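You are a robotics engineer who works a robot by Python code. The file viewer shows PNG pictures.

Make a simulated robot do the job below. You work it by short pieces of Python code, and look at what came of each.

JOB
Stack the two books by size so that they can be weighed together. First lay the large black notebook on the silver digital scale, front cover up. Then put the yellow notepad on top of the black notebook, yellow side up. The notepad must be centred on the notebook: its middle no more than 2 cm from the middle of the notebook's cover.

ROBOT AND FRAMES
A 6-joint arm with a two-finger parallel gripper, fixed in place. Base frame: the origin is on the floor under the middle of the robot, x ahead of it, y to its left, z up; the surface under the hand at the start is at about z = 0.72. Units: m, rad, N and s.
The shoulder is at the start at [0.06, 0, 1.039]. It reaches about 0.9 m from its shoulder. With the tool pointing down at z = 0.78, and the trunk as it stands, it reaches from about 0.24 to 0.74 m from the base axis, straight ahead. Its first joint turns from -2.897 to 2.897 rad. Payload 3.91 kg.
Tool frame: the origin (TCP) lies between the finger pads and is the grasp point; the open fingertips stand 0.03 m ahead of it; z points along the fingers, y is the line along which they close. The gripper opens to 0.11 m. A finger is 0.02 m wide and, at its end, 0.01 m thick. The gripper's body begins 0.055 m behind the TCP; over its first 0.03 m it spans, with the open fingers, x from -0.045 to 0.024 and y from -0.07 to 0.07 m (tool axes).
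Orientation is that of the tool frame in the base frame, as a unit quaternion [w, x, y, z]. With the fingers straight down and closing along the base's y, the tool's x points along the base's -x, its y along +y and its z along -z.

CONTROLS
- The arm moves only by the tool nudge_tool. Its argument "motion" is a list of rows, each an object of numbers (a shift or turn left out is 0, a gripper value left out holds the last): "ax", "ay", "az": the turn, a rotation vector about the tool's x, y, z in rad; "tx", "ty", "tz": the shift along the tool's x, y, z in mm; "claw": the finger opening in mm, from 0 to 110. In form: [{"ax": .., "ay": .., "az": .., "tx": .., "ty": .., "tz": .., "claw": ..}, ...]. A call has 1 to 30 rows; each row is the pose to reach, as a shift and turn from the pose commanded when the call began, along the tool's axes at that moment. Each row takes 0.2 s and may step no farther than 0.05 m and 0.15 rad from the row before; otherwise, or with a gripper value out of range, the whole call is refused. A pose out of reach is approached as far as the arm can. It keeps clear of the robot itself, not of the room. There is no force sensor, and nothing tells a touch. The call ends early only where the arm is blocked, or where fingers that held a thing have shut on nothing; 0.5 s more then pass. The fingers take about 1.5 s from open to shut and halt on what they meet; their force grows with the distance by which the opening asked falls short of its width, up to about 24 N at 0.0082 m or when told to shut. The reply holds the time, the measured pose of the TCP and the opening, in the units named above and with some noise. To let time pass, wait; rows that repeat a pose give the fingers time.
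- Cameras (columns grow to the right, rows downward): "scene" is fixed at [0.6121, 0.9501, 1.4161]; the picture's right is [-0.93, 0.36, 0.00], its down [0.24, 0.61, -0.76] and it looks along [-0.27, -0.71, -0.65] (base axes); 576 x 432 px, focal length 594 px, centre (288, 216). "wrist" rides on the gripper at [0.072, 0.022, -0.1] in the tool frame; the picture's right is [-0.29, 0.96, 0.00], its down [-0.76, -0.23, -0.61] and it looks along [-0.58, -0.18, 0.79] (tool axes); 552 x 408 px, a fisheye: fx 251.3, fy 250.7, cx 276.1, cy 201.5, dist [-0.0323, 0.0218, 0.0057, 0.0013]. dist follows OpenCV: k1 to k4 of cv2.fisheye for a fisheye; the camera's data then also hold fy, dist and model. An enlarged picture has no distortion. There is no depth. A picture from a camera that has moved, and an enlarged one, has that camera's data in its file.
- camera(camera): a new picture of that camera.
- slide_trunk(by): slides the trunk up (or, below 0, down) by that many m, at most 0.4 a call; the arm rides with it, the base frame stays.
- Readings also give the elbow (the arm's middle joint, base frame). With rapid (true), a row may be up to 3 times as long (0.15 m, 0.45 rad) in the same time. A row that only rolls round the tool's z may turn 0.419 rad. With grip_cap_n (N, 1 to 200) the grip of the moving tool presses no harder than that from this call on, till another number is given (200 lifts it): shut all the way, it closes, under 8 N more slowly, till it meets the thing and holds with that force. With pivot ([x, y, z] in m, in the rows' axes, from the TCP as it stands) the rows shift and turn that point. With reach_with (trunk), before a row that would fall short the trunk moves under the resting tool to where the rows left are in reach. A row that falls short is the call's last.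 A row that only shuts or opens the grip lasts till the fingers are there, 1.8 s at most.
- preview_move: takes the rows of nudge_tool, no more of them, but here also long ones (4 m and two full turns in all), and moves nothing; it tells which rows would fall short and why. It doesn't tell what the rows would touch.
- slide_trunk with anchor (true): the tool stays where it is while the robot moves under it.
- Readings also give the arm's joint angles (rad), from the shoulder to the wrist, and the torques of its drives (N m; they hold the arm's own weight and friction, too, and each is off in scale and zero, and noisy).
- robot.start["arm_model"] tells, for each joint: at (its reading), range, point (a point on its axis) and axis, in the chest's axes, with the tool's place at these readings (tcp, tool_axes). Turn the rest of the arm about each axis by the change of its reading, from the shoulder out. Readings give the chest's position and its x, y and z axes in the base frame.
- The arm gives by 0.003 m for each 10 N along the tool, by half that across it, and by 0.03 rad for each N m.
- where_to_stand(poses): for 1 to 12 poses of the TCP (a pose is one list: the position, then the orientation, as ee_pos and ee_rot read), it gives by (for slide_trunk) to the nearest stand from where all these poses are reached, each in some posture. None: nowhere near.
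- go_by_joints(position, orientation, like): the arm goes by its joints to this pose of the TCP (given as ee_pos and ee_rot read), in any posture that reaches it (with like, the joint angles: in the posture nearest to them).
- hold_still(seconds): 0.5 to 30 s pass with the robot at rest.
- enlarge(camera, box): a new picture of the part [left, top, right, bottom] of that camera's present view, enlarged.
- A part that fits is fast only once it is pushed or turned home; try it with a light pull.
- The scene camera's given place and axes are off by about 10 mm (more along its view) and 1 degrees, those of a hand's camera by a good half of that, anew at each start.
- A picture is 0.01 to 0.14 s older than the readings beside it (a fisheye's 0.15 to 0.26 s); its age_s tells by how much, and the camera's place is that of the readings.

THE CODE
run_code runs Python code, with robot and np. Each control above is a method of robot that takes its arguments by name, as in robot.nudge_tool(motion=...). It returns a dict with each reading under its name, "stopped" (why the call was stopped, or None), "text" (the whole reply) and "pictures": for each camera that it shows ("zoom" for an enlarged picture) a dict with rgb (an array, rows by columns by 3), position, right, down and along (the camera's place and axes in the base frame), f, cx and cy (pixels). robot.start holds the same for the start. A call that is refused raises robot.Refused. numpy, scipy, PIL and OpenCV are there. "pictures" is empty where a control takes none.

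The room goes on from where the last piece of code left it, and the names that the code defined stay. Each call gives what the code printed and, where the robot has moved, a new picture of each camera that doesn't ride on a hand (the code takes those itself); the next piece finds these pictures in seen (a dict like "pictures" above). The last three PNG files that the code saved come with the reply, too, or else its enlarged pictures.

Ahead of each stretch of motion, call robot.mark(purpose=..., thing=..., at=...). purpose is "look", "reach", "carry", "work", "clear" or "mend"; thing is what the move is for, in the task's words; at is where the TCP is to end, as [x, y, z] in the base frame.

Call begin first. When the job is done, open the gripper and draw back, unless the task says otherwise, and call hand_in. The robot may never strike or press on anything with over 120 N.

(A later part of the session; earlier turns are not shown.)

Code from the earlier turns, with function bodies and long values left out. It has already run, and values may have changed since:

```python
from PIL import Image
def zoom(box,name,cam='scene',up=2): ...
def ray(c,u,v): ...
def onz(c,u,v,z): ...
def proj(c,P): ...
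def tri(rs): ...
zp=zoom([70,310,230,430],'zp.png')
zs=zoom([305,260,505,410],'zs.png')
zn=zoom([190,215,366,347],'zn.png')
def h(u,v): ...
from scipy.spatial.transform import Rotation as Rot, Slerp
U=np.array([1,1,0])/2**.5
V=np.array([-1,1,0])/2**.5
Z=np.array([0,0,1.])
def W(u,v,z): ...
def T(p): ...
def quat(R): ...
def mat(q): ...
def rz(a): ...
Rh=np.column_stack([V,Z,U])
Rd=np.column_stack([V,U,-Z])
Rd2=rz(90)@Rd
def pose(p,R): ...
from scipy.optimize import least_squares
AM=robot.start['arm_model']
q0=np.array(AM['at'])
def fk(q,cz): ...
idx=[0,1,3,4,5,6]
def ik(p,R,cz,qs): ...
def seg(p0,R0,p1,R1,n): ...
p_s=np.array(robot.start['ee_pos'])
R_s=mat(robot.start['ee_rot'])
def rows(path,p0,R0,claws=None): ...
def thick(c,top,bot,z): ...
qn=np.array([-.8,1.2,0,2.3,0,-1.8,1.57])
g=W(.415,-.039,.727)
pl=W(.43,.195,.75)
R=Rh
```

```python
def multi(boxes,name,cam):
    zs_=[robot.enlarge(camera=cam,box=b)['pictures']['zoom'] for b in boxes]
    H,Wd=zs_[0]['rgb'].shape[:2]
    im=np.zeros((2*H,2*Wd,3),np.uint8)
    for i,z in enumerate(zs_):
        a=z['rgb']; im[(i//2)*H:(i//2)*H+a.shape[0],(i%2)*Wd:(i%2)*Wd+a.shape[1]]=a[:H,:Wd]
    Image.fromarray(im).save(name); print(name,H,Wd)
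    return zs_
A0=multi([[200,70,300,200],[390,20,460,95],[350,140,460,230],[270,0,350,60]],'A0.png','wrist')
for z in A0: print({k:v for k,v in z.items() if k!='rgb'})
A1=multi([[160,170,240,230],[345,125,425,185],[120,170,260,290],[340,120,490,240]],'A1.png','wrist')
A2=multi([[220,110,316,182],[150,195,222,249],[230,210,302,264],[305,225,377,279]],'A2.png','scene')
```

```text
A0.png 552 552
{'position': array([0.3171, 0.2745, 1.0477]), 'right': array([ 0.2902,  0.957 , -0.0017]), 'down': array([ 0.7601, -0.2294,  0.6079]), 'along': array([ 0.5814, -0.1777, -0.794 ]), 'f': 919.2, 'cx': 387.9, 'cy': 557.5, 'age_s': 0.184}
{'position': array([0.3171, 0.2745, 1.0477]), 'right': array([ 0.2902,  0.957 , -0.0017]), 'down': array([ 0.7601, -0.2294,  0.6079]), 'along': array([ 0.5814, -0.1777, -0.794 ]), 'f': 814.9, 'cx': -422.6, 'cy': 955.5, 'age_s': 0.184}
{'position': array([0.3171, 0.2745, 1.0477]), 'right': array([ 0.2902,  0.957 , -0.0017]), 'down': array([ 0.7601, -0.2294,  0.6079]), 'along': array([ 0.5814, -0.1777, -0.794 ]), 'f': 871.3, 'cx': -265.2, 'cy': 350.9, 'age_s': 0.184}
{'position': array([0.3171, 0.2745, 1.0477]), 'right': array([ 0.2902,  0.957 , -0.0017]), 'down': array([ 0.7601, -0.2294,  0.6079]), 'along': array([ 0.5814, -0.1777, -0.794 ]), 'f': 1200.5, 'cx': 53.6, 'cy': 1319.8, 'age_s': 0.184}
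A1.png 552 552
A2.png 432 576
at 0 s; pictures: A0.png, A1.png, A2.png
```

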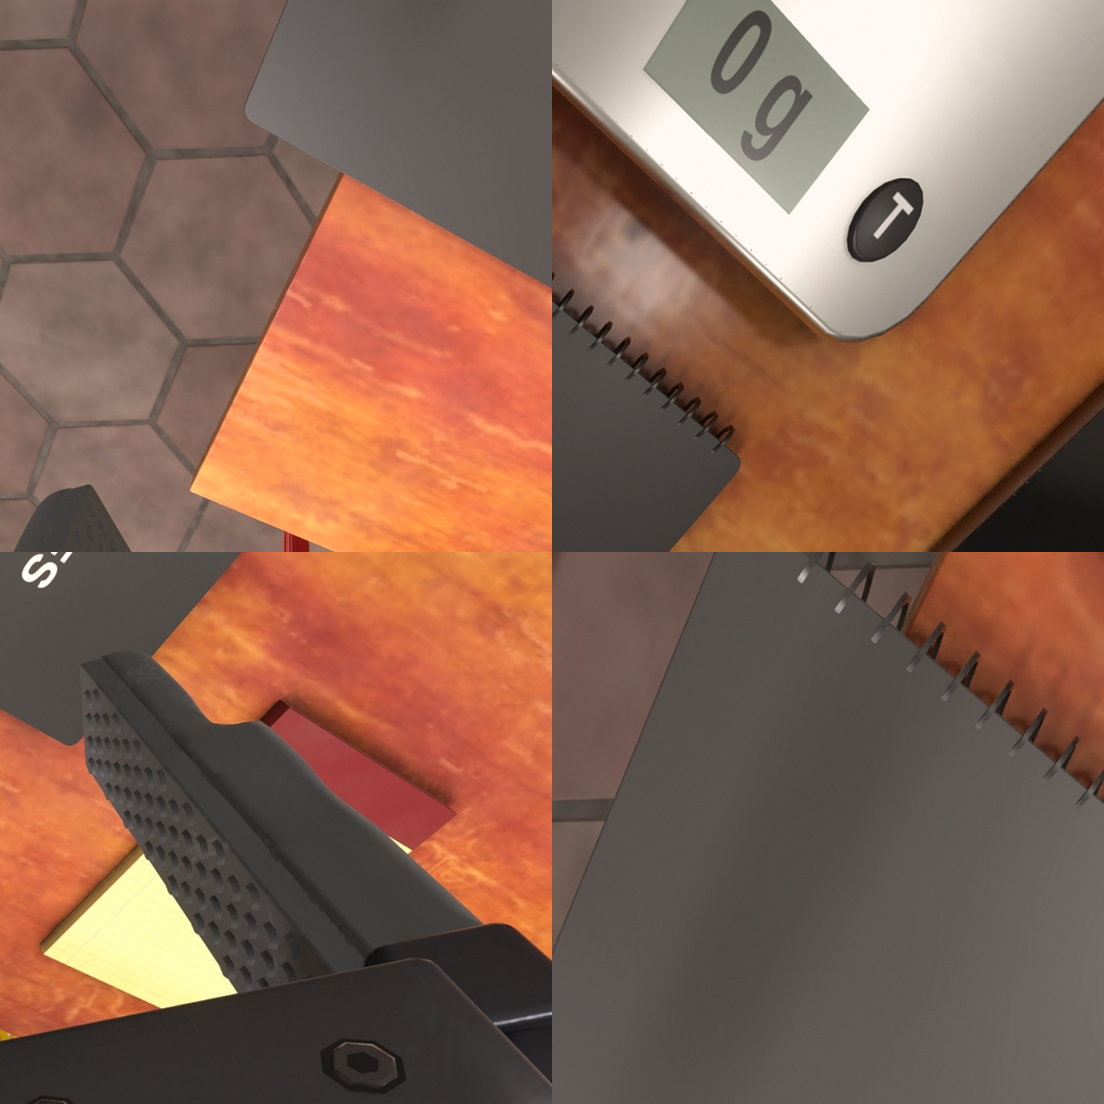

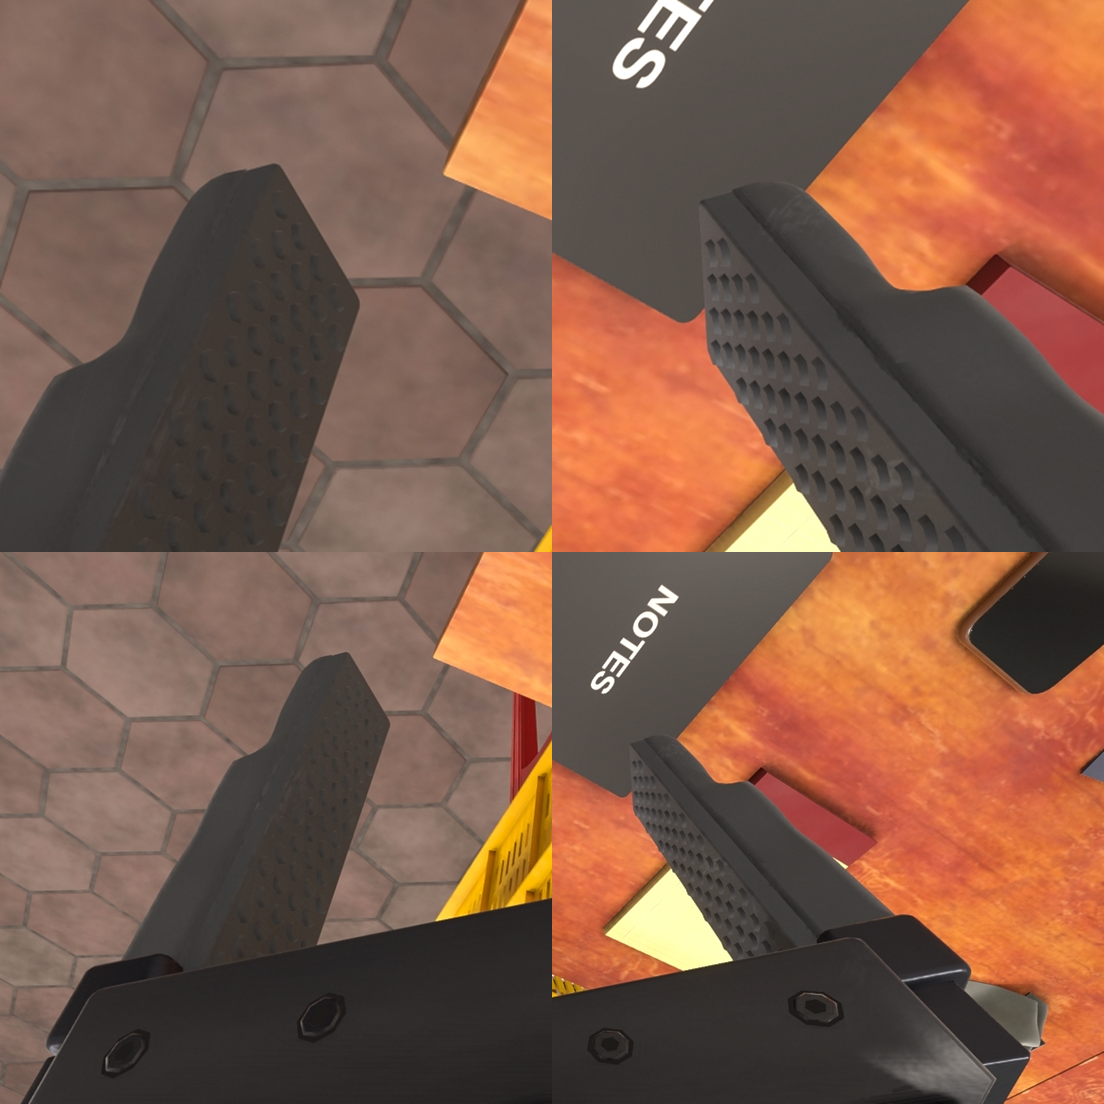

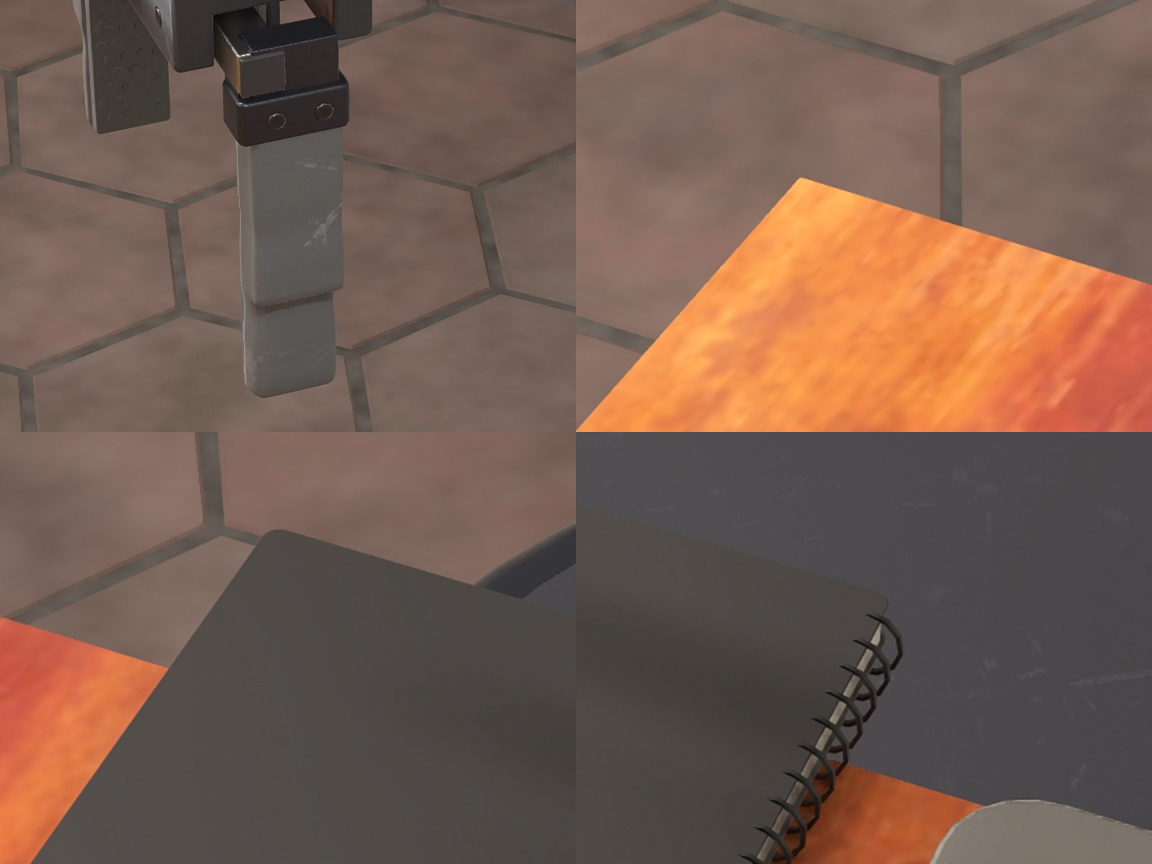

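```python
OBS=[]  # (camname, cam, name, (u,v), toolpose or None)
def ob(cn,c,name,u,v,tp=None,sig=1.5): OBS.append((cn,{k:x for k,x in c.items() if k!='rgb'},name,np.array([u,v],float),tp,sig))
def obm(cn,A,name,u,v,tp=None,sig=1.5):
    H,Wd=A[0]['rgb'].shape[:2]; i=int(u>=Wd)+2*int(v>=H); ob(cn,A[i],name,u-Wd*(i%2),v-H*(i//2),tp,sig)
tp0=(p_s,R_s,.11)
obm('w',A1,('f',1,-1),276,162,tp0);obm('w',A1,('f',-1,-1),361,303,tp0);obm('w',A1,('f',1,1),698,198,tp0);obm('w',A1,('f',-1,1),708,350,tp0)
obm('s',A2,('f',1,-1),171,120,tp0);obm('s',A2,('f',-1,-1),97,134,tp0)
obm('w',A0,'tc',191,490);obm('w',A1,'tc',445,174);obm('s',A2,'tc',801,177)
obm('w',A0,'n0',241,114);obm('s',A2,'n0',269,526)
obm('s',A2,'n1',892,598)
obm('w',A0,'n2',745,461);ob('s',zn,'n2',*h(692,812))
obm('w',A1,'n3',688,327);ob('s',zn,'n3',*h(93,600))
obm('w',A0,'d0',643,69);ob('s',zs,'d0',*h(261,193))
obm('w',A0,'d2',869,109);ob('s',zs,'d2',*h(273,387))
obm('w',A0,'d3',789,213);ob('s',zs,'d3',*h(183,357))
obm('w',A0,'p0',44,953);ob('s',zp,'p0',*h(400,74))
obm('w',A0,'p1',290,706);ob('s',zp,'p1',*h(1037,316))
obm('w',A0,'p2',456,813);ob('s',zp,'p2',*h(750,768))
ob('s',zp,'p3',*h(68,480))
def corr(c,x):
    M=np.column_stack([c['right'],c['down'],c['along']]); M2=M@Rot.from_rotvec(x[3:6]).as_matrix()
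    d=dict(c); d['position']=c['position']+M@x[:3]; d['right'],d['down'],d['along']=M2.T; return d
def rect(cu,cv,a,lu,lv,z,signs):
    return [W(cu,cv,z)+rz(a)@(su*lu/2*U+sv*lv/2*V) for su,sv in signs]
SG=[(-1,-1),(-1,1),(1,1),(1,-1)]
P0=dict(zt=(.72,.01),tu=(.45,1),tv=(-.265,1),nu=(.519,1),nv=(-.039,1),na=(0,10),nl=(.21,.005),nw=(.148,.005),nt=(.011,.001),
 pu=(.74,1),pv=(-.133,1),pa=(0,10),pl=(.105,.003),pw=(.148,.005),pt=(.0077,.0005),du=(.55,1),dv=(.094,1),da=(0,10),dl=(.06,1),dw=(.024,1),dt=(.022,.01),fw=(.01,.0005),fl=(.03,.001))
def model(pr):
    pts={'tc':W(pr['tu'],pr['tv'],pr['zt'])}
    for k in 'npd':
        for i,p in enumerate(rect(pr[k+'u'],pr[k+'v'],pr[k+'a'],pr[k+'l'],pr[k+'w'],pr['zt']+pr[k+'t'],SG)): pts[k+str(i)]=p
    if 'mu' in pr:
        for i,p in enumerate(rect(pr['mu'],pr['mv'],pr['ma'],pr['nl'],pr['nw'],pr['zt']+pr['dt']+pr['nt'],SG)): pts['m'+str(i)]=p
    if 'qu' in pr:
        for i,p in enumerate(rect(pr['qu'],pr['qv'],pr['qa'],pr['pl'],pr['pw'],pr['zt']+pr['pt'],SG)): pts['q'+str(i)]=p
    return pts
def BA(verbose=True):
    global XW,XS,PR
    ks=list(P0); m=np.array([P0[k][0] for k in ks]); sg=np.array([P0[k][1] for k in ks])
    def res(x,show=False):
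        pr=dict(zip(ks,x[12:])); pts=model(pr); r=[]
        for cn,c,nm,uv,tp,sig in OBS:
            P=pts[nm] if tp is None else tp[0]+tp[1]@np.array([nm[1]*pr['fw'],nm[2]*tp[2]/2,pr['fl']])
            e=proj(corr(c,x[:6] if cn=='w' else x[6:12]),P)-uv; r+=list(e/sig)
            if show: print(cn,nm,e.round(1),end='; ')
        return np.r_[r,x[:3]/.004,x[3:6]/.008,x[6:9]/[.01,.01,.02],x[9:12]/.015,(x[12:]-m)/sg]
    r=least_squares(res,np.r_[np.zeros(12),m],x_scale='jac'); sd=np.sqrt(np.diag(np.linalg.inv(r.jac.T@r.jac)))
    XW,XS=r.x[:6],r.x[6:12]; PR=dict(zip(ks,r.x[12:]))
    if verbose: res(r.x,True); print()
    print('cost',r.cost,'w',XW,'s',XS); print(', '.join(f'{k}={PR[k]:.4f}±{s_:.4f}' for k,s_ in zip(ks,sd[12:])))
BA()
```

```text
w ('f', 1, -1) [ 0.6 -0.1]; w ('f', -1, -1) [-0.3  0.1]; w ('f', 1, 1) [ 0.1 -0.8]; w ('f', -1, 1) [-0.4  0.7]; s ('f', 1, -1) [-0.8 -0.8]; s ('f', -1, -1) [0.8 0.1]; w tc [-0.2  0.4]; w tc [ 0.1 -0.3]; s tc [-0.1  0. ]; w n0 [-0.5  0.7]; s n0 [0.4 0.6]; s n1 [ 0.1 -0.2]; w n2 [0.4 0. ]; s n2 [-0.5  0. ]; w n3 [-0.1 -1. ]; s n3 [-1.2 -0.3]; w d0 [ 0.  -0.2]; s d0 [-0.6  0.2]; w d2 [-0.2 -0.2]; s d2 [-0.3  0. ]; w d3 [0.2 0.2]; s d3 [-0.1 -0. ]; w p0 [-0.2  0.7]; s p0 [0.2 0.3]; w p1 [-0.8  1. ]; s p1 [0.9 0.4]; w p2 [0.8 0.2]; s p2 [-0.1  0.3]; s p3 [ 0.4 -0.5]; 
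cost 7.520074260052807 w [-0.0065 -0.0039 -0.0044 -0.0021  0.0054  0.0022] s [-0.0023 -0.0039  0.0195  0.0028  0.0118  0.0004]
zt=0.7223±0.0018, tu=0.4390±0.0010, tv=-0.2563±0.0013, nu=0.5048±0.0008, nv=-0.0344±0.0007, na=-0.0867±0.1492, nl=0.2070±0.0011, nw=0.1468±0.0008, nt=0.0114±0.0006, pu=0.7256±0.0016, pv=-0.1277±0.0012, pa=-0.1060±0.2041, pl=0.1037±0.0007, pw=0.1458±0.0010, pt=0.0076±0.0004, du=0.5327±0.0008, dv=0.0946±0.0011, da=0.0021±0.3941, dl=0.0589±0.0006, dw=0.0233±0.0004, dt=0.0185±0.0010, fw=0.0096±0.0001, fl=0.0301±0.0010
at 0 s; pictures: none, as the robot has not moved
```

```python
g=W(.401,-.034,.727)
for nm,p in (('pre',g-.038*U),('pre',g-.042*U),('g',g),('up',g+.05*Z)):
    print(nm,robot.preview_move(motion=rows([(p,Rh)],p_s,R_s))['text'])
cz=.578;q=qn
for nm,p in (('pre',g-.04*U),('g',g),('up',g+.045*Z),('mid',W(.415,.08,.772)),('pl',W(.42,.2,.747)),('out',W(.38,.2,.747))):
    q,e=ik(p,Rh,cz,q); print('    ',nm,q,fk(q,cz)[2][3])
def ru(a): return Rot.from_rotvec(U*np.radians(a)).as_matrix()
def rv(a): return Rot.from_rotvec(V*np.radians(a)).as_matrix()
for u in (.72,.725,.73,.735):
    print(u,[robot.where_to_stand(poses=[pose(W(u,-.128,.751),rv(-t)@Rd)])['text'] for t in (0,1,2,3)])
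```

```text
pre would fall short: row 1 (row 1: the arm would meet the robot's body; short by 0.082 m and 0.576 rad; the last pose is in reach with the trunk moved by -0.45 m; with reach_with the robot looks for a place from which the rows are in reach)
pre would fall short: row 1 (row 1: the arm would meet the robot's body; short by 0.082 m and 0.576 rad; the last pose is in reach with the trunk moved by -0.45 m; with reach_with the robot looks for a place from which the rows are in reach)
g would fall short: row 1 (row 1: the arm would meet the robot's body; short by 0.07 m and 0.524 rad; the last pose is in reach with the trunk moved by -0.2 m; with reach_with the robot looks for a place from which the rows are in reach)
up would fall short: row 1 (row 1: the arm would meet the robot's body; short by 0.048 m and 0.436 rad; the last pose is in reach with the trunk moved by -0.15 m; with reach_with the robot looks for a place from which the rows are in reach)
     pre [-0.8596 -0.4197  0.      2.4349  0.1719 -0.4491  1.4153] [-0.0553 -0.134   0.8982]
     g [-0.8404 -0.2511  0.      2.3547  0.1085 -0.5343  1.4769] [-0.0204 -0.0899  0.9232]
     up [-0.8405 -0.3503  0.      2.2535  0.1683 -0.3357  1.4113] [-0.0427 -0.115   0.9096]
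     mid [-1.4137 -0.1617  0.      2.1404  1.0724 -0.7332  0.6325] [ 0.0456 -0.088   0.9325]
     pl [-1.7349  0.1468  0.      1.9546  1.2243 -1.0442  0.6241] [0.0555 0.0223 0.9426]
     out [-1.8527  0.0896  0.      2.0144  1.2988 -1.1417  0.5921] [0.0586 0.0017 0.9434]
0.72 ['by: None', 'by: None', 'by: None', 'by: None']
0.725 ['by: None', 'by: None', 'by: None', 'by: None']
0.73 ['by: None', 'by: None', 'by: None', 'by: None']
0.735 ['by: None', 'by: None', 'by: None', 'by: None']
at 0 s; pictures: scene
```

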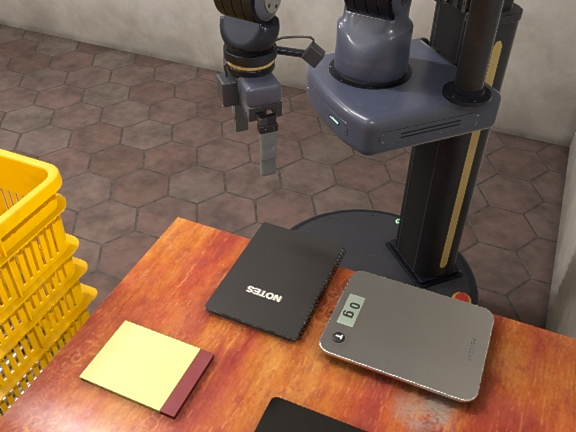

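```python
for u in (.68,.69,.70,.71,.72,.727,.735):
    p=W(u,-.128,.751)
    print(u,robot.where_to_stand(poses=[pose(p,Rd)])['text'],robot.preview_move(motion=rows([(p,Rd)],p_s,R_s))['text'])
    p=W(u,-.128,.83)
    print('   level',robot.preview_move(motion=rows([(p,Rd)],p_s,R_s))['text'],ik(p,Rd,1.038,q0)[0])
```

```text
0.68 by: 0.0 every row is in reach
   level every row is in reach [-0.6521  1.2648  0.      0.6517 -0.0005  1.2261  1.4377]
0.69 by: 0.0 every row is in reach
   level every row is in reach [-0.6541  1.2999  0.      0.5779 -0.0005  1.2648  1.4397]
0.7 by: -0.1 every row is in reach
   level every row is in reach [-0.6561  1.3387  0.      0.4964 -0.0005  1.3075  1.4416]
0.71 by: None every row is in reach
   level every row is in reach [-0.658   1.3829  0.      0.4038 -0.0005  1.3558  1.4435]
0.72 by: None every row is in reach
   level every row is in reach [-0.6599  1.4355  0.      0.2938 -0.0005  1.4133  1.4454]
0.727 by: None every row is in reach
   level every row is in reach [-0.6612  1.4813  0.      0.1981 -0.0005  1.4631  1.4466]
0.735 by: None would fall short: row 1 (row 1: joint 3 at its end (1 is at the shoulder); short by 0.005 m and 0.0 rad; the last pose is in reach with the trunk moved by -0.05 m; with reach_with the robot looks for a place from which the rows are in reach)
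   level every row is in reach [-0.6626  1.5561  0.      0.0422 -0.0004  1.5443  1.448 ]
at 0 s; pictures: scene
```

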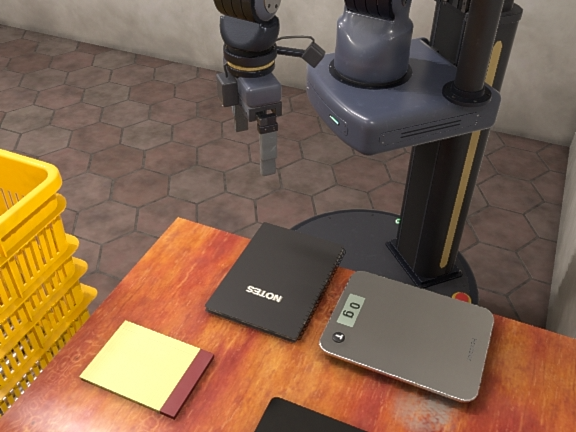

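```python
def show(r):
    global LAST
    LAST=r
    p=np.array(r['ee_pos']);R=mat(r['ee_rot'])
    print('stopped',r['stopped'],'t',r['time'],'uvz',T(p),'w',r['gripper_width'],'q',r['joint angles'],'tau',r['joint torques'],'chest',r['chest position'])
    print('  axes(uvz) x',T(R[:,0]),'y',T(R[:,1]),'z',T(R[:,2]))
    return p,R
robot.mark(purpose='reach',thing='large black notebook',at=[float(x) for x in g])
r=robot.slide_trunk(by=-0.3,anchor=True); p,R=show(r); print(r['text'])
cz=r['chest position'][2]; qa=np.array(r['joint angles'])
pre=W(.360,-.034,.727+cz-.583)
qb,e=ik(pre,Rh,cz,np.array([-0.8596,-0.4197,0,2.4349,0.1719,-0.4491,1.4153])); print(qb,e)
q=qa
path=seg(p,R,pre,Rh,15)
for pp,RR in path:
    q,e=ik(pp,RR,cz,q); print(q,e)
print(robot.preview_move(motion=rows(path,p,R))['text'])
path=[fk(qa+(qb-qa)*t,cz)[:2] for t in np.arange(1,16)/15]
for pp,RR in path: print(T(pp),T(RR[:,2]))
print(robot.preview_move(motion=rows(path,p,R))['text'])
```

```text
stopped None t 5.0 uvz [ 0.4533 -0.0957  0.9462] w 0.1099 q [-0.656, 0.305, 0.0, 1.009, 0.0, 1.829, 0.656] tau [-0.03, -17.56, -0.14, -7.16, -0.02, -0.05, 0.05] chest [0.0004, 0.0006, 0.7386]
  axes(uvz) x [-0.7071  0.7071  0.002 ] y [ 0.7071  0.7071 -0.002 ] z [-0.0028  0.     -1.    ]
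time: 5.0
ee_pos: [0.3882, 0.2529, 0.9462]
ee_rot: [-0.001, 0.0, 1.0, -0.001]
gripper_width: 0.1099
joint angles: [-0.656, 0.305, 0.0, 1.009, 0.0, 1.829, 0.656]
joint torques: [-0.03, -17.56, -0.14, -7.16, -0.02, -0.05, 0.05]
elbow: [0.123, 0.048, 1.0968]
trunk travel left (down, up): [-0.179, 0.411]
chest position: [0.0004, 0.0006, 0.7386]
chest axes: [[1.0, 0.0, -0.0003], [0.0, 1.0, -0.0009], [0.0003, 0.0009, 1.0]]
[-0.8603 -0.4102  0.      2.4485  0.1655 -0.4719  1.4227] 3.0566949138969664e-15
[-0.6389  0.2361  0.      1.1095  0.0526  1.7064  0.6893] 1.508620972961787e-12
[-0.6202  0.1609  0.      1.2171  0.1043  1.5804  0.713 ] 9.224326175466404e-14
[-0.6017  0.0874  0.      1.3236  0.1561  1.4539  0.729 ] 1.1253246379729265e-13
[-0.584   0.016   0.      1.4288  0.2097  1.3271  0.7376] 4.2750490911638676e-13
[-0.5676 -0.0532  0.      1.5328  0.267   1.2001  0.7388] 1.075543468102576e-12
[-0.5535 -0.1198  0.      1.6355  0.3297  1.0729  0.7318] 3.677068098675418e-12
[-0.5428 -0.1833  0.      1.7367  0.4005  0.9451  0.7154] 1.2554363801105861e-11
[-0.537  -0.2432  0.      1.8363  0.4825  0.8163  0.6868] 4.5290478920441243e-11
[-0.5383 -0.2985  0.      1.9341  0.5817  0.6857  0.6413] 2.2452830883448268e-10
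[-0.5491 -0.3482  0.      2.0296  0.7095  0.5524  0.5678] 1.7969917736471953e-09
[-0.5727 -0.3905  0.      2.1224  0.8949  0.4163  0.4379] 2.0445551511925742e-08
[-0.6125 -0.4229  0.      2.2118  1.2286  0.2842  0.1617] 7.697253920512861e-13
[-0.6722 -0.4412  0.      2.2971  1.9745  0.2005 -0.5241] 5.187408150510745e-13
[-0.7545 -0.4397  0.      2.3768  2.882   0.2742 -1.3669] 3.1947048964552574e-13
[-0.859  -0.4102  0.      2.4488  3.304   0.4722 -1.716 ] 4.000337969956879e-15
would fall short: row 9, 10, 11, 12, 13, 14, 15 (row 9: the arm would meet the robot's body; short by 0.007 m and 0.105 rad; another posture of the arm reaches the last pose; with reach_with the robot looks for a place from which the rows are in reach)
[ 0.4587 -0.0888  0.9351] [ 0.1051 -0.0007 -0.9945]
[ 0.4651 -0.0814  0.925 ] [ 0.2095  0.0011 -0.9778]
[ 0.47   -0.0739  0.9161] [ 0.3114  0.0053 -0.9503]
[ 0.4733 -0.0664  0.9086] [ 0.4097  0.0111 -0.9121]
[ 0.4746 -0.0592  0.9024] [ 0.5034  0.0177 -0.8639]
[ 0.474  -0.0524  0.8973] [ 0.5913  0.0244 -0.8061]
[ 0.4711 -0.0463  0.8933] [ 0.6725  0.0303 -0.7395]
[ 0.4659 -0.0409  0.8903] [ 0.7462  0.035  -0.6649]
[ 0.4584 -0.0365  0.8881] [ 0.8115  0.0377 -0.5831]
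[ 0.4483 -0.0332  0.8865] [ 0.868   0.0382 -0.4952]
[ 0.4358 -0.0309  0.8854] [ 0.9149  0.036  -0.4021]
[ 0.4207 -0.0299  0.8847] [ 0.9519  0.031  -0.3049]
[ 0.403  -0.0301  0.8841] [ 0.9785  0.0233 -0.2048]
[ 0.3827 -0.0315  0.8834] [ 0.9946  0.0129 -0.1028]
[ 0.36   -0.034   0.8826] [ 1. -0. -0.]
every row is in reach
at 5 s; pictures: scene
```

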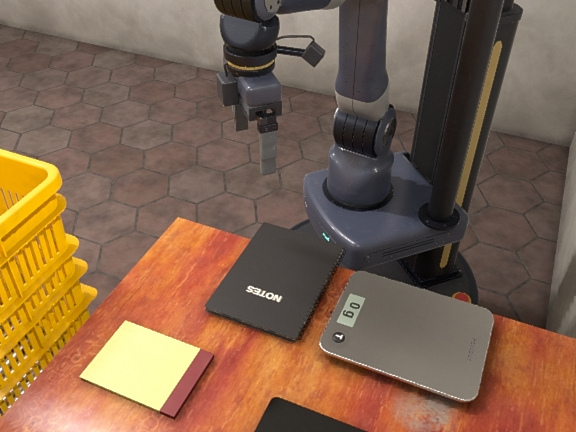

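```python
r=robot.go_by_joints(position=[float(x) for x in pre],orientation=[float(x) for x in quat(Rh)],like=[float(x) for x in qb]); p,R=show(r)
def wpic(name):
    w=robot.camera(camera='wrist')['pictures']['wrist']; Image.fromarray(w['rgb']).resize((1104,816),Image.LANCZOS).save(name); return w
w1=wpic('w1.png')
for k,P in model(PR).items(): print(k,proj(corr(w1,XW),P))
```

```text
stopped None t 8.4 uvz [ 0.3605 -0.0337  0.8833] w 0.1099 q [-0.857, -0.408, 0.0, 2.454, 0.148, -0.483, 1.44] tau [-0.12, 2.55, -0.14, -7.59, 0.0, -1.09, 0.02] chest [-0.0001, 0.0002, 0.7387]
  axes(uvz) x [-0.0018  1.     -0.001 ] y [-0.005  0.001  1.   ] z [1.     0.0018 0.005 ]
tc [220.5924 307.9544]
n0 [162.5267 269.2389]
n1 [ 72.3367 147.4172]
n2 [165.3165  86.0986]
n3 [203.8411 167.2258]
p0 [228.9235 189.3372]
p1 [198.7484 125.611 ]
p2 [211.4448 109.3302]
p3 [235.3202 164.6216]
d0 [118.6544  69.7003]
d1 [110.5345  51.3567]
d2 [136.5501  46.5907]
d3 [143.203   62.1103]
at 8 s; pictures: scene, w1.png
```

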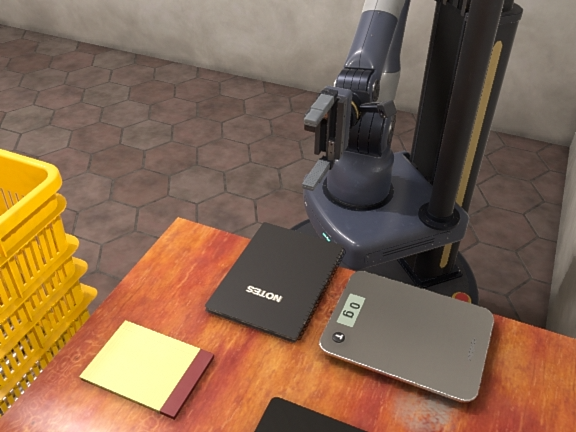

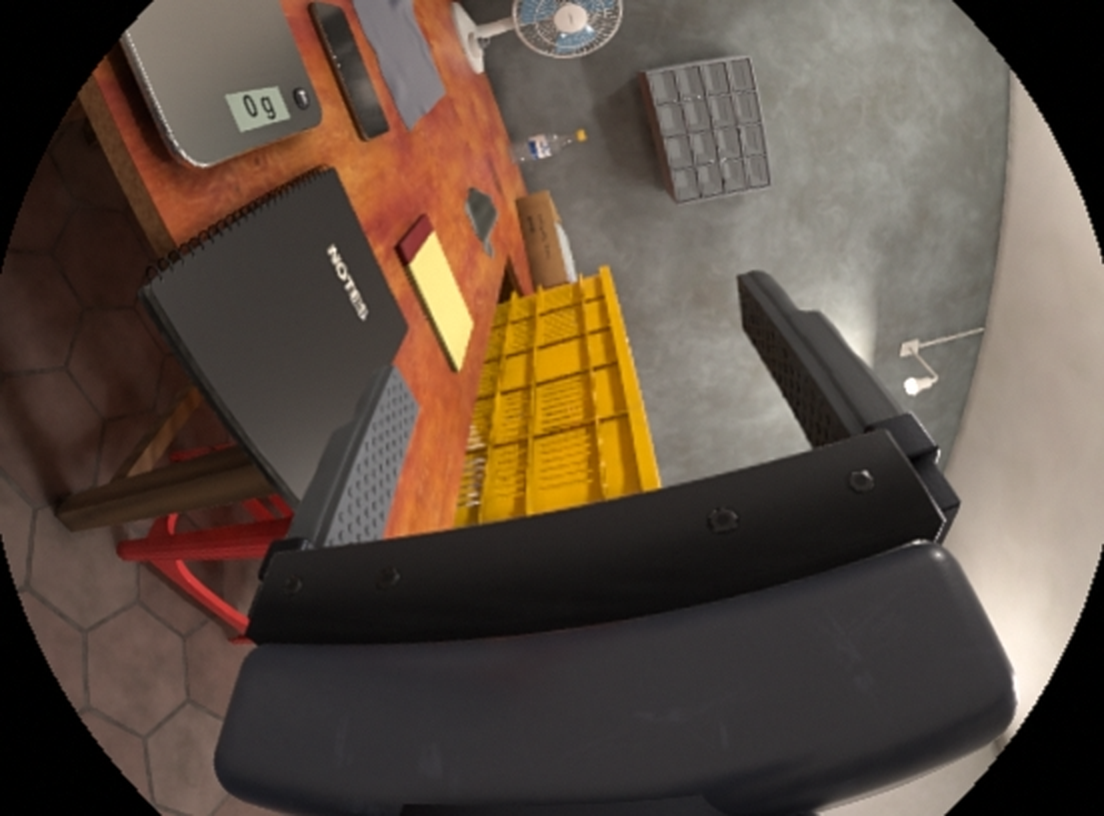

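```python
tp1=(p,R,.11)
B0=multi([[55,125,100,170],[105,35,175,105],[180,100,260,190],[50,0,130,90]],'B0.png','wrist')
B1=multi([[285,85,357,139],[285,150,357,204]],'B1.png','scene')
def pred(A,x,pts=None):
    H,Wd=A[0]['rgb'].shape[:2]
    for i,c in enumerate(A):
        for k,P in (pts or model(PR)).items():
            uv=proj(corr(c,x),P)
            if 0<uv[0]<Wd and 0<uv[1]<H: print(k,(uv+[Wd*(i%2),H*(i//2)]).round(1),end='; ')
    print()
def fpts(tp): return {('f',a,b):tp[0]+tp[1]@np.array([a*PR['fw'],b*tp[2]/2,PR['fl']]) for a in (1,-1) for b in (1,-1)}
pred(B0,XW);pred(B1,XS,fpts(tp1))
```

```text
B0.png 552 552
B1.png 432 576
n1 [251.5 288.2]; n2 [1040.6  444.3]; d0 [733.5 291.1]; d1 [637.6 146.9]; d2 [818.9 162.6]; d3 [886.5 278.6]; n3 [208.1 974.9]; p0 [ 353.5 1099.4]; p1 [165.5 729.3]; p2 [236.  632.6]; p3 [387.2 964.5]; d0 [1007.8 1054.2]; d1 [ 974.  1003.3]; d2 [1038.  1008.8]; d3 [1061.8 1049.8]; 
('f', 1, 1) [247.7 339.5]; ('f', -1, 1) [150.3 316.5]; ('f', 1, -1) [801. 296.]; ('f', -1, -1) [711.1 271.9];
at 8 s; pictures: B0.png, B1.png
```

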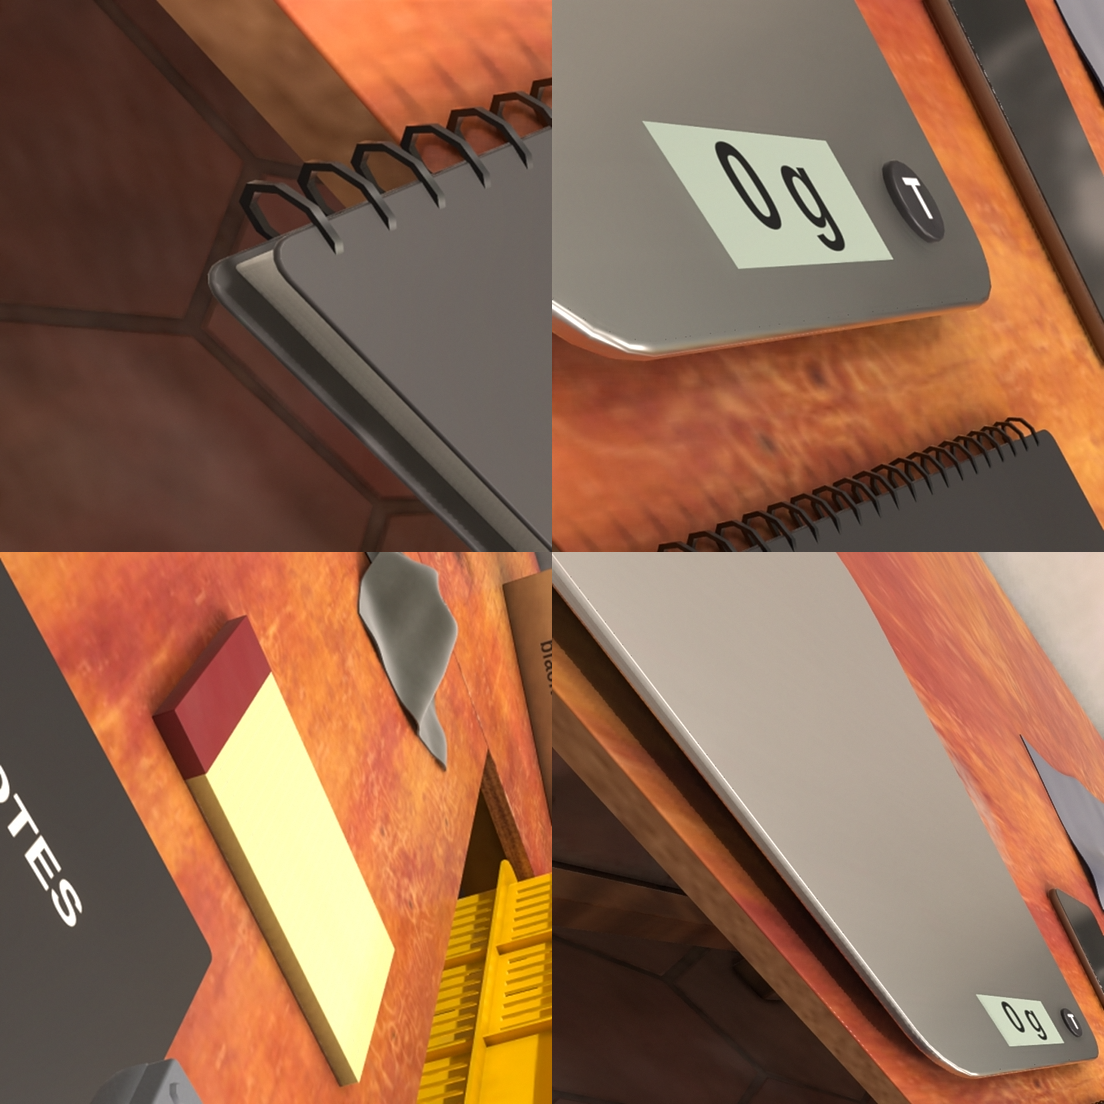

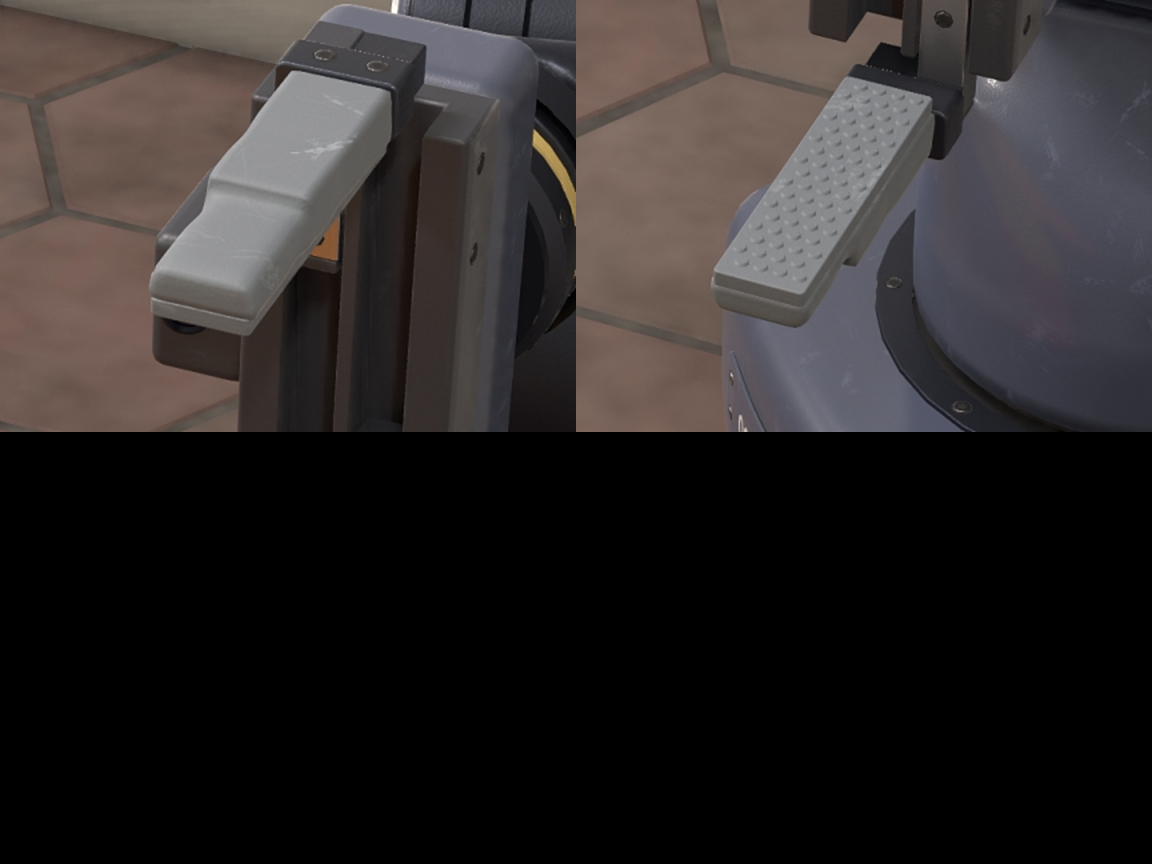

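```python
for nm,u,v in [('n1',260,243),('n2',1047,428),('d0',739,269),('d1',642,121),('d2',825,141),('d3',893,259),('n3',214,957),('p0',359,1082),('p1',172,709),('p2',244,616),('p3',395,950),('d0',1010,1047),('d1',976,994),('d2',1041,1001),('d3',1064,1043)]: obm('w1',B0,nm,u,v)
for nm,u,v in [(('f',1,1),247,337),(('f',-1,1),150,314),(('f',1,-1),804,295),(('f',-1,-1),714,271)]: obm('s',B1,nm,u,v,tp1,sig=2.5)
def BA(verbose=True):
    global XW,XS,PR,XV
    ks=list(P0); m=np.array([P0[k][0] for k in ks]); sg=np.array([P0[k][1] for k in ks]); n=len(ks)
    vs=sorted({o[0] for o in OBS if o[0]!='s'})
    def res(x,show=False):
        pr=dict(zip(ks,x[12:12+n])); pts=model(pr); r=[]; xv=x[12+n:].reshape(-1,6)
        for cn,c,nm,uv,tp,sig in OBS:
            P=pts[nm] if tp is None else tp[0]+tp[1]@np.array([nm[1]*pr['fw'],nm[2]*tp[2]/2,pr['fl']])
            xx=x[6:12] if cn=='s' else x[:6]+(xv[vs.index(cn)] if tp is None else 0)
            e=proj(corr(c,xx),P)-uv; r+=list(e/sig)
            if show and np.abs(e).max()>1.5: print(cn,nm,e.round(1),end='; ')
        return np.r_[r,x[:3]/.004,x[3:6]/.008,x[6:9]/[.01,.01,.02],x[9:12]/.015,(x[12:12+n]-m)/sg,(xv/[.0005,.0005,.0005,.002,.002,.002]).ravel()]
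    r=least_squares(res,np.r_[np.zeros(12),m,np.zeros(6*len(vs))],x_scale='jac'); sd=np.sqrt(np.diag(np.linalg.inv(r.jac.T@r.jac)))
    XW,XS=r.x[:6],r.x[6:12]; PR=dict(zip(ks,r.x[12:12+n])); XV=dict(zip(vs,r.x[12+n:].reshape(-1,6)))
    if verbose: res(r.x,True); print()
    print('cost',r.cost,'w',XW,'s',XS,XV); print(', '.join(f'{k}={PR[k]:.4f}±{s_:.4f}' for k,s_ in zip(ks,sd[12:])))
BA()
sc=corr(zs,XS); print([T(onz(sc,*h(*p_),PR['zt']+PR['dt'])) for p_ in [(600,140),(1045,540),(550,680),(170,270),(194,443),(230,450)]])
```

```text
s ('f', 1, -1) [-1.  -1.7]; s n1 [1.6 0.4]; w1 p3 [-1.9 -0. ]; s ('f', 1, 1) [0.4 2.2]; s ('f', -1, 1) [0.5 2.6]; s ('f', 1, -1) [-3.  -1.5]; s ('f', -1, -1) [-2.6 -1.2]; 
cost 24.889195561490787 w [-0.0063 -0.0037 -0.0051 -0.0043  0.0046  0.0019] s [-0.0043 -0.0031  0.0154  0.0037  0.014   0.0024] {'w': array([ 0.0003,  0.0002, -0.0005,  0.0001,  0.0026,  0.0027]), 'w1': array([ 0.0003,  0.0011,  0.0007, -0.0036, -0.0006, -0.0032])}
zt=0.7239±0.0008, tu=0.4402±0.0007, tv=-0.2559±0.0009, nu=0.5065±0.0005, nv=-0.0338±0.0004, na=-0.3048±0.1207, nl=0.2075±0.0007, nw=0.1474±0.0005, nt=0.0110±0.0005, pu=0.7278±0.0009, pv=-0.1277±0.0008, pa=-0.3010±0.1774, pl=0.1039±0.0005, pw=0.1461±0.0006, pt=0.0076±0.0004, du=0.5344±0.0006, dv=0.0952±0.0005, da=-0.0956±0.2259, dl=0.0593±0.0004, dw=0.0236±0.0002, dt=0.0178±0.0006, fw=0.0096±0.0001, fl=0.0291±0.0006
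[array([0.4511, 0.1601, 0.7417]), array([0.5345, 0.2889, 0.7417]), array([0.6188, 0.1915, 0.7417]), array([0.5388, 0.071 , 0.7417]), array([0.588 , 0.0948, 0.7417]), array([0.5865, 0.1035, 0.7417])]
at 8 s; pictures: none, as the robot has not moved
```

```python
r=robot.slide_trunk(by=float(.729-p[2])); p,R=show(r)
w2=wpic('w2.png')
for k,P in model(PR).items(): print(k,proj(corr(w2,XW),P))
def around(w,P,s=25):
    u,v=proj(corr(w,XW),P); u=np.clip(u,s,552-s); v=np.clip(v,s,408-s); return [int(u-s),int(v-s),int(u+s),int(v+s)]
M=model(PR)
C0=multi([around(w2,M['n0']),around(w2,M['n1']),around(w2,M['d3'],35),around(w2,M['n3'],45)],'C0.png','wrist'); pred(C0,XW)
```

```text
stopped None t 10.8 uvz [ 0.3595 -0.0344  0.7293] w 0.1099 q [-0.855, -0.414, 0.0, 2.45, 0.148, -0.475, 1.438] tau [-0.04, 2.63, -0.16, -7.07, -0.13, -1.13, 0.13] chest [-0.0003, 0.0003, 0.5853]
  axes(uvz) x [-0.0018  1.     -0.001 ] y [-0.005  0.001  1.   ] z [1.     0.0018 0.005 ]
tc [323.1437 291.8849]
n0 [314.8861 239.5484]
n1 [256.5944  53.8527]
n2 [266.9844  45.889 ]
n3 [296.4523 139.5729]
p0 [304.138  168.8842]
p1 [282.9308  97.3395]
p2 [281.3099  86.2558]
p3 [299.4347 146.4605]
d0 [256.6475   4.7881]
d1 [248.7592 -17.1762]
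d2 [253.7518  -6.3458]
d3 [260.076   11.4934]
C0.png 552 552
n0 [276.  273.2]; n1 [844.7 311.3]; n2 [927.9 228.2]; n1 [272.8 999.9]; n2 [325.6 947.2]; d0 [260.3 617. ]; d3 [282.1 678.1]; n3 [820.5 852.4]; p0 [ 861.3 1019.6]; p1 [746.4 590.9]; p3 [836.7 892.3];
at 11 s; pictures: scene, w2.png, C0.png
```

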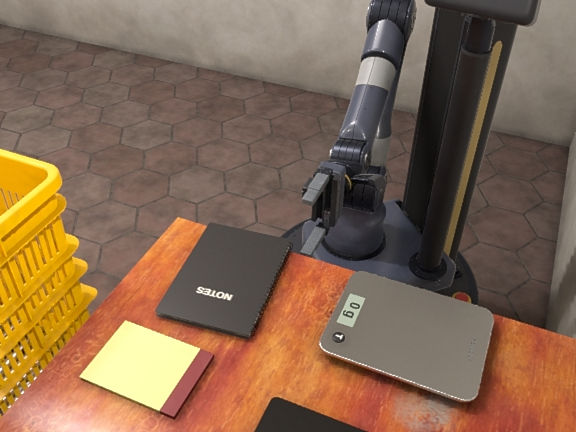

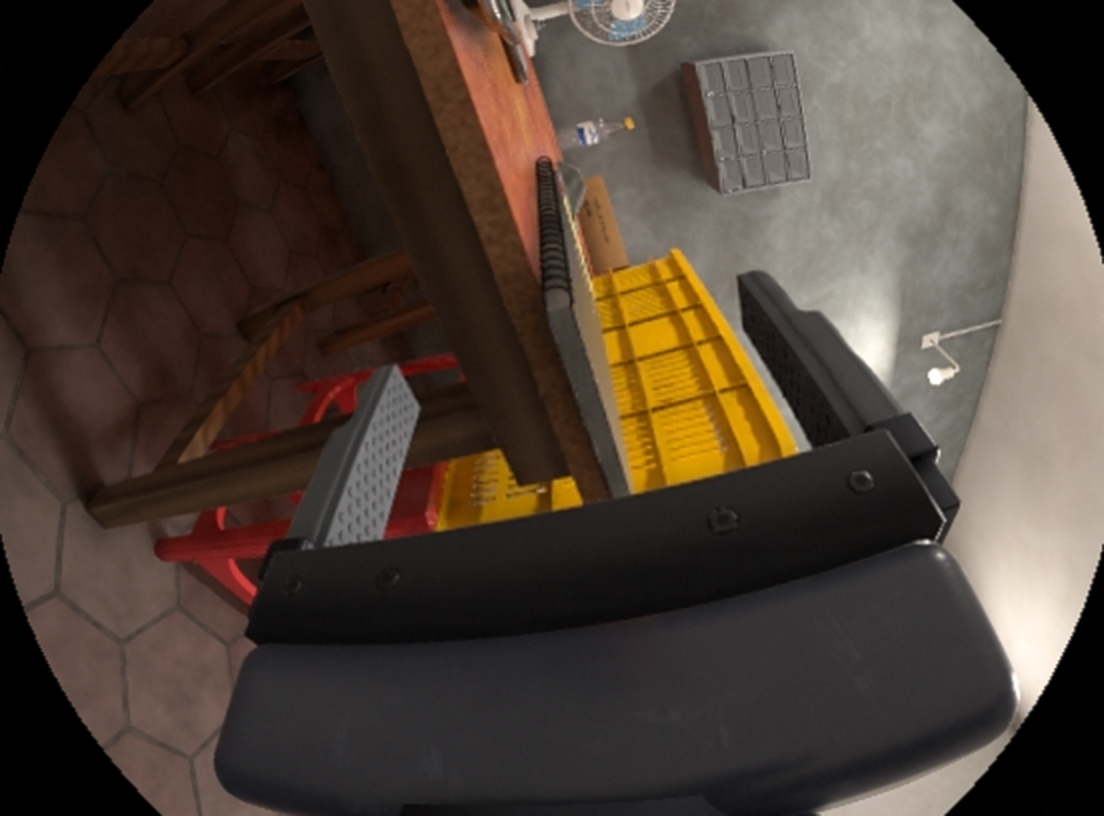

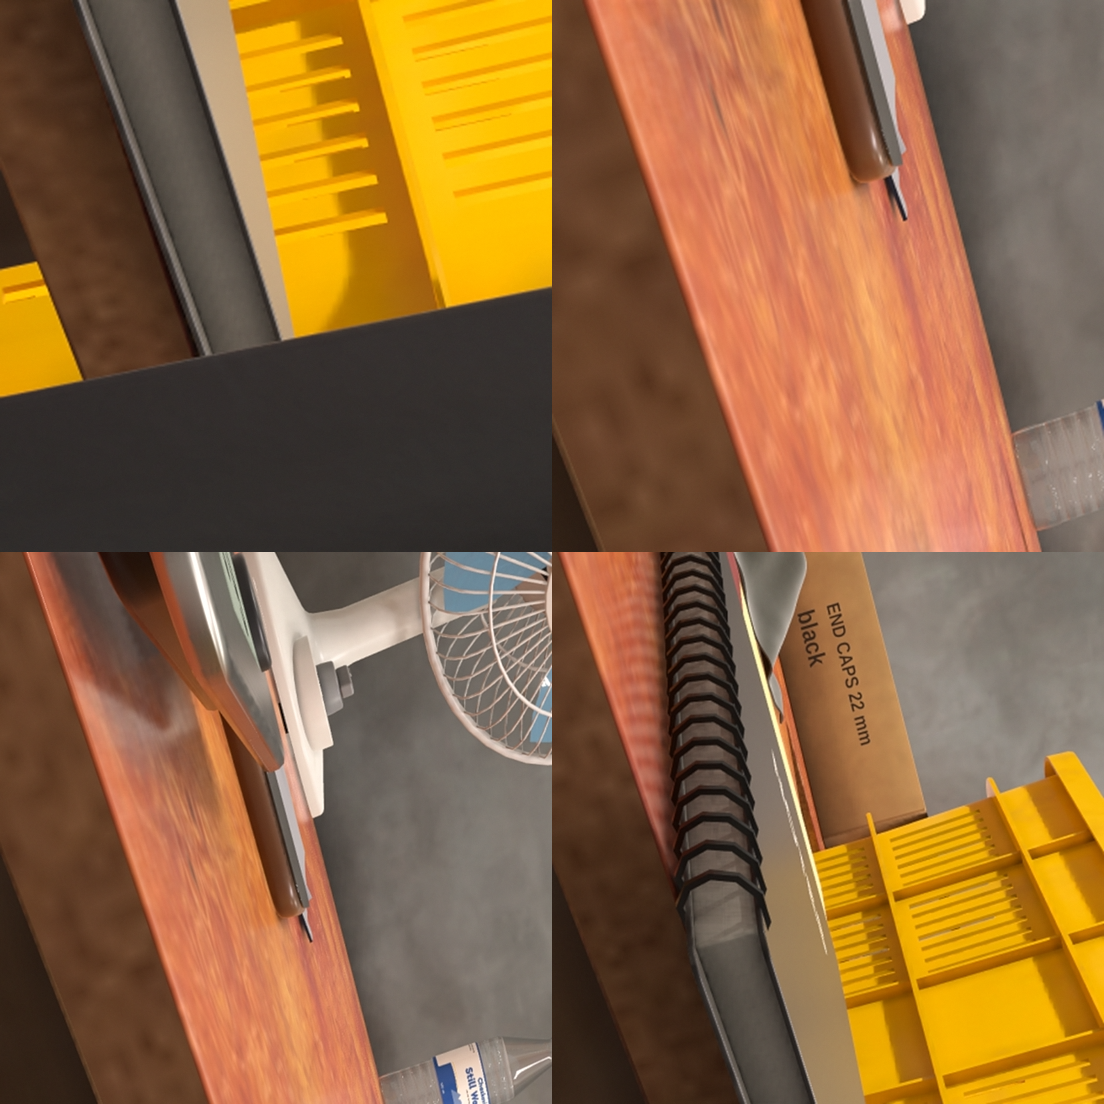

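```python
zn2=zoom([140,212,316,344],'zn2.png')
zp2=zoom([70,310,230,430],'zp2.png')
s2=seen['scene']
d=np.abs(s2['rgb'].astype(int)-robot.start['pictures']['scene']['rgb'].astype(int)).max(2)
Image.fromarray(np.clip(d*3,0,255).astype(np.uint8)).resize((1152,864)).save('diff.png')
```

```text
at 11 s; pictures: zn2.png, zp2.png, diff.png
```

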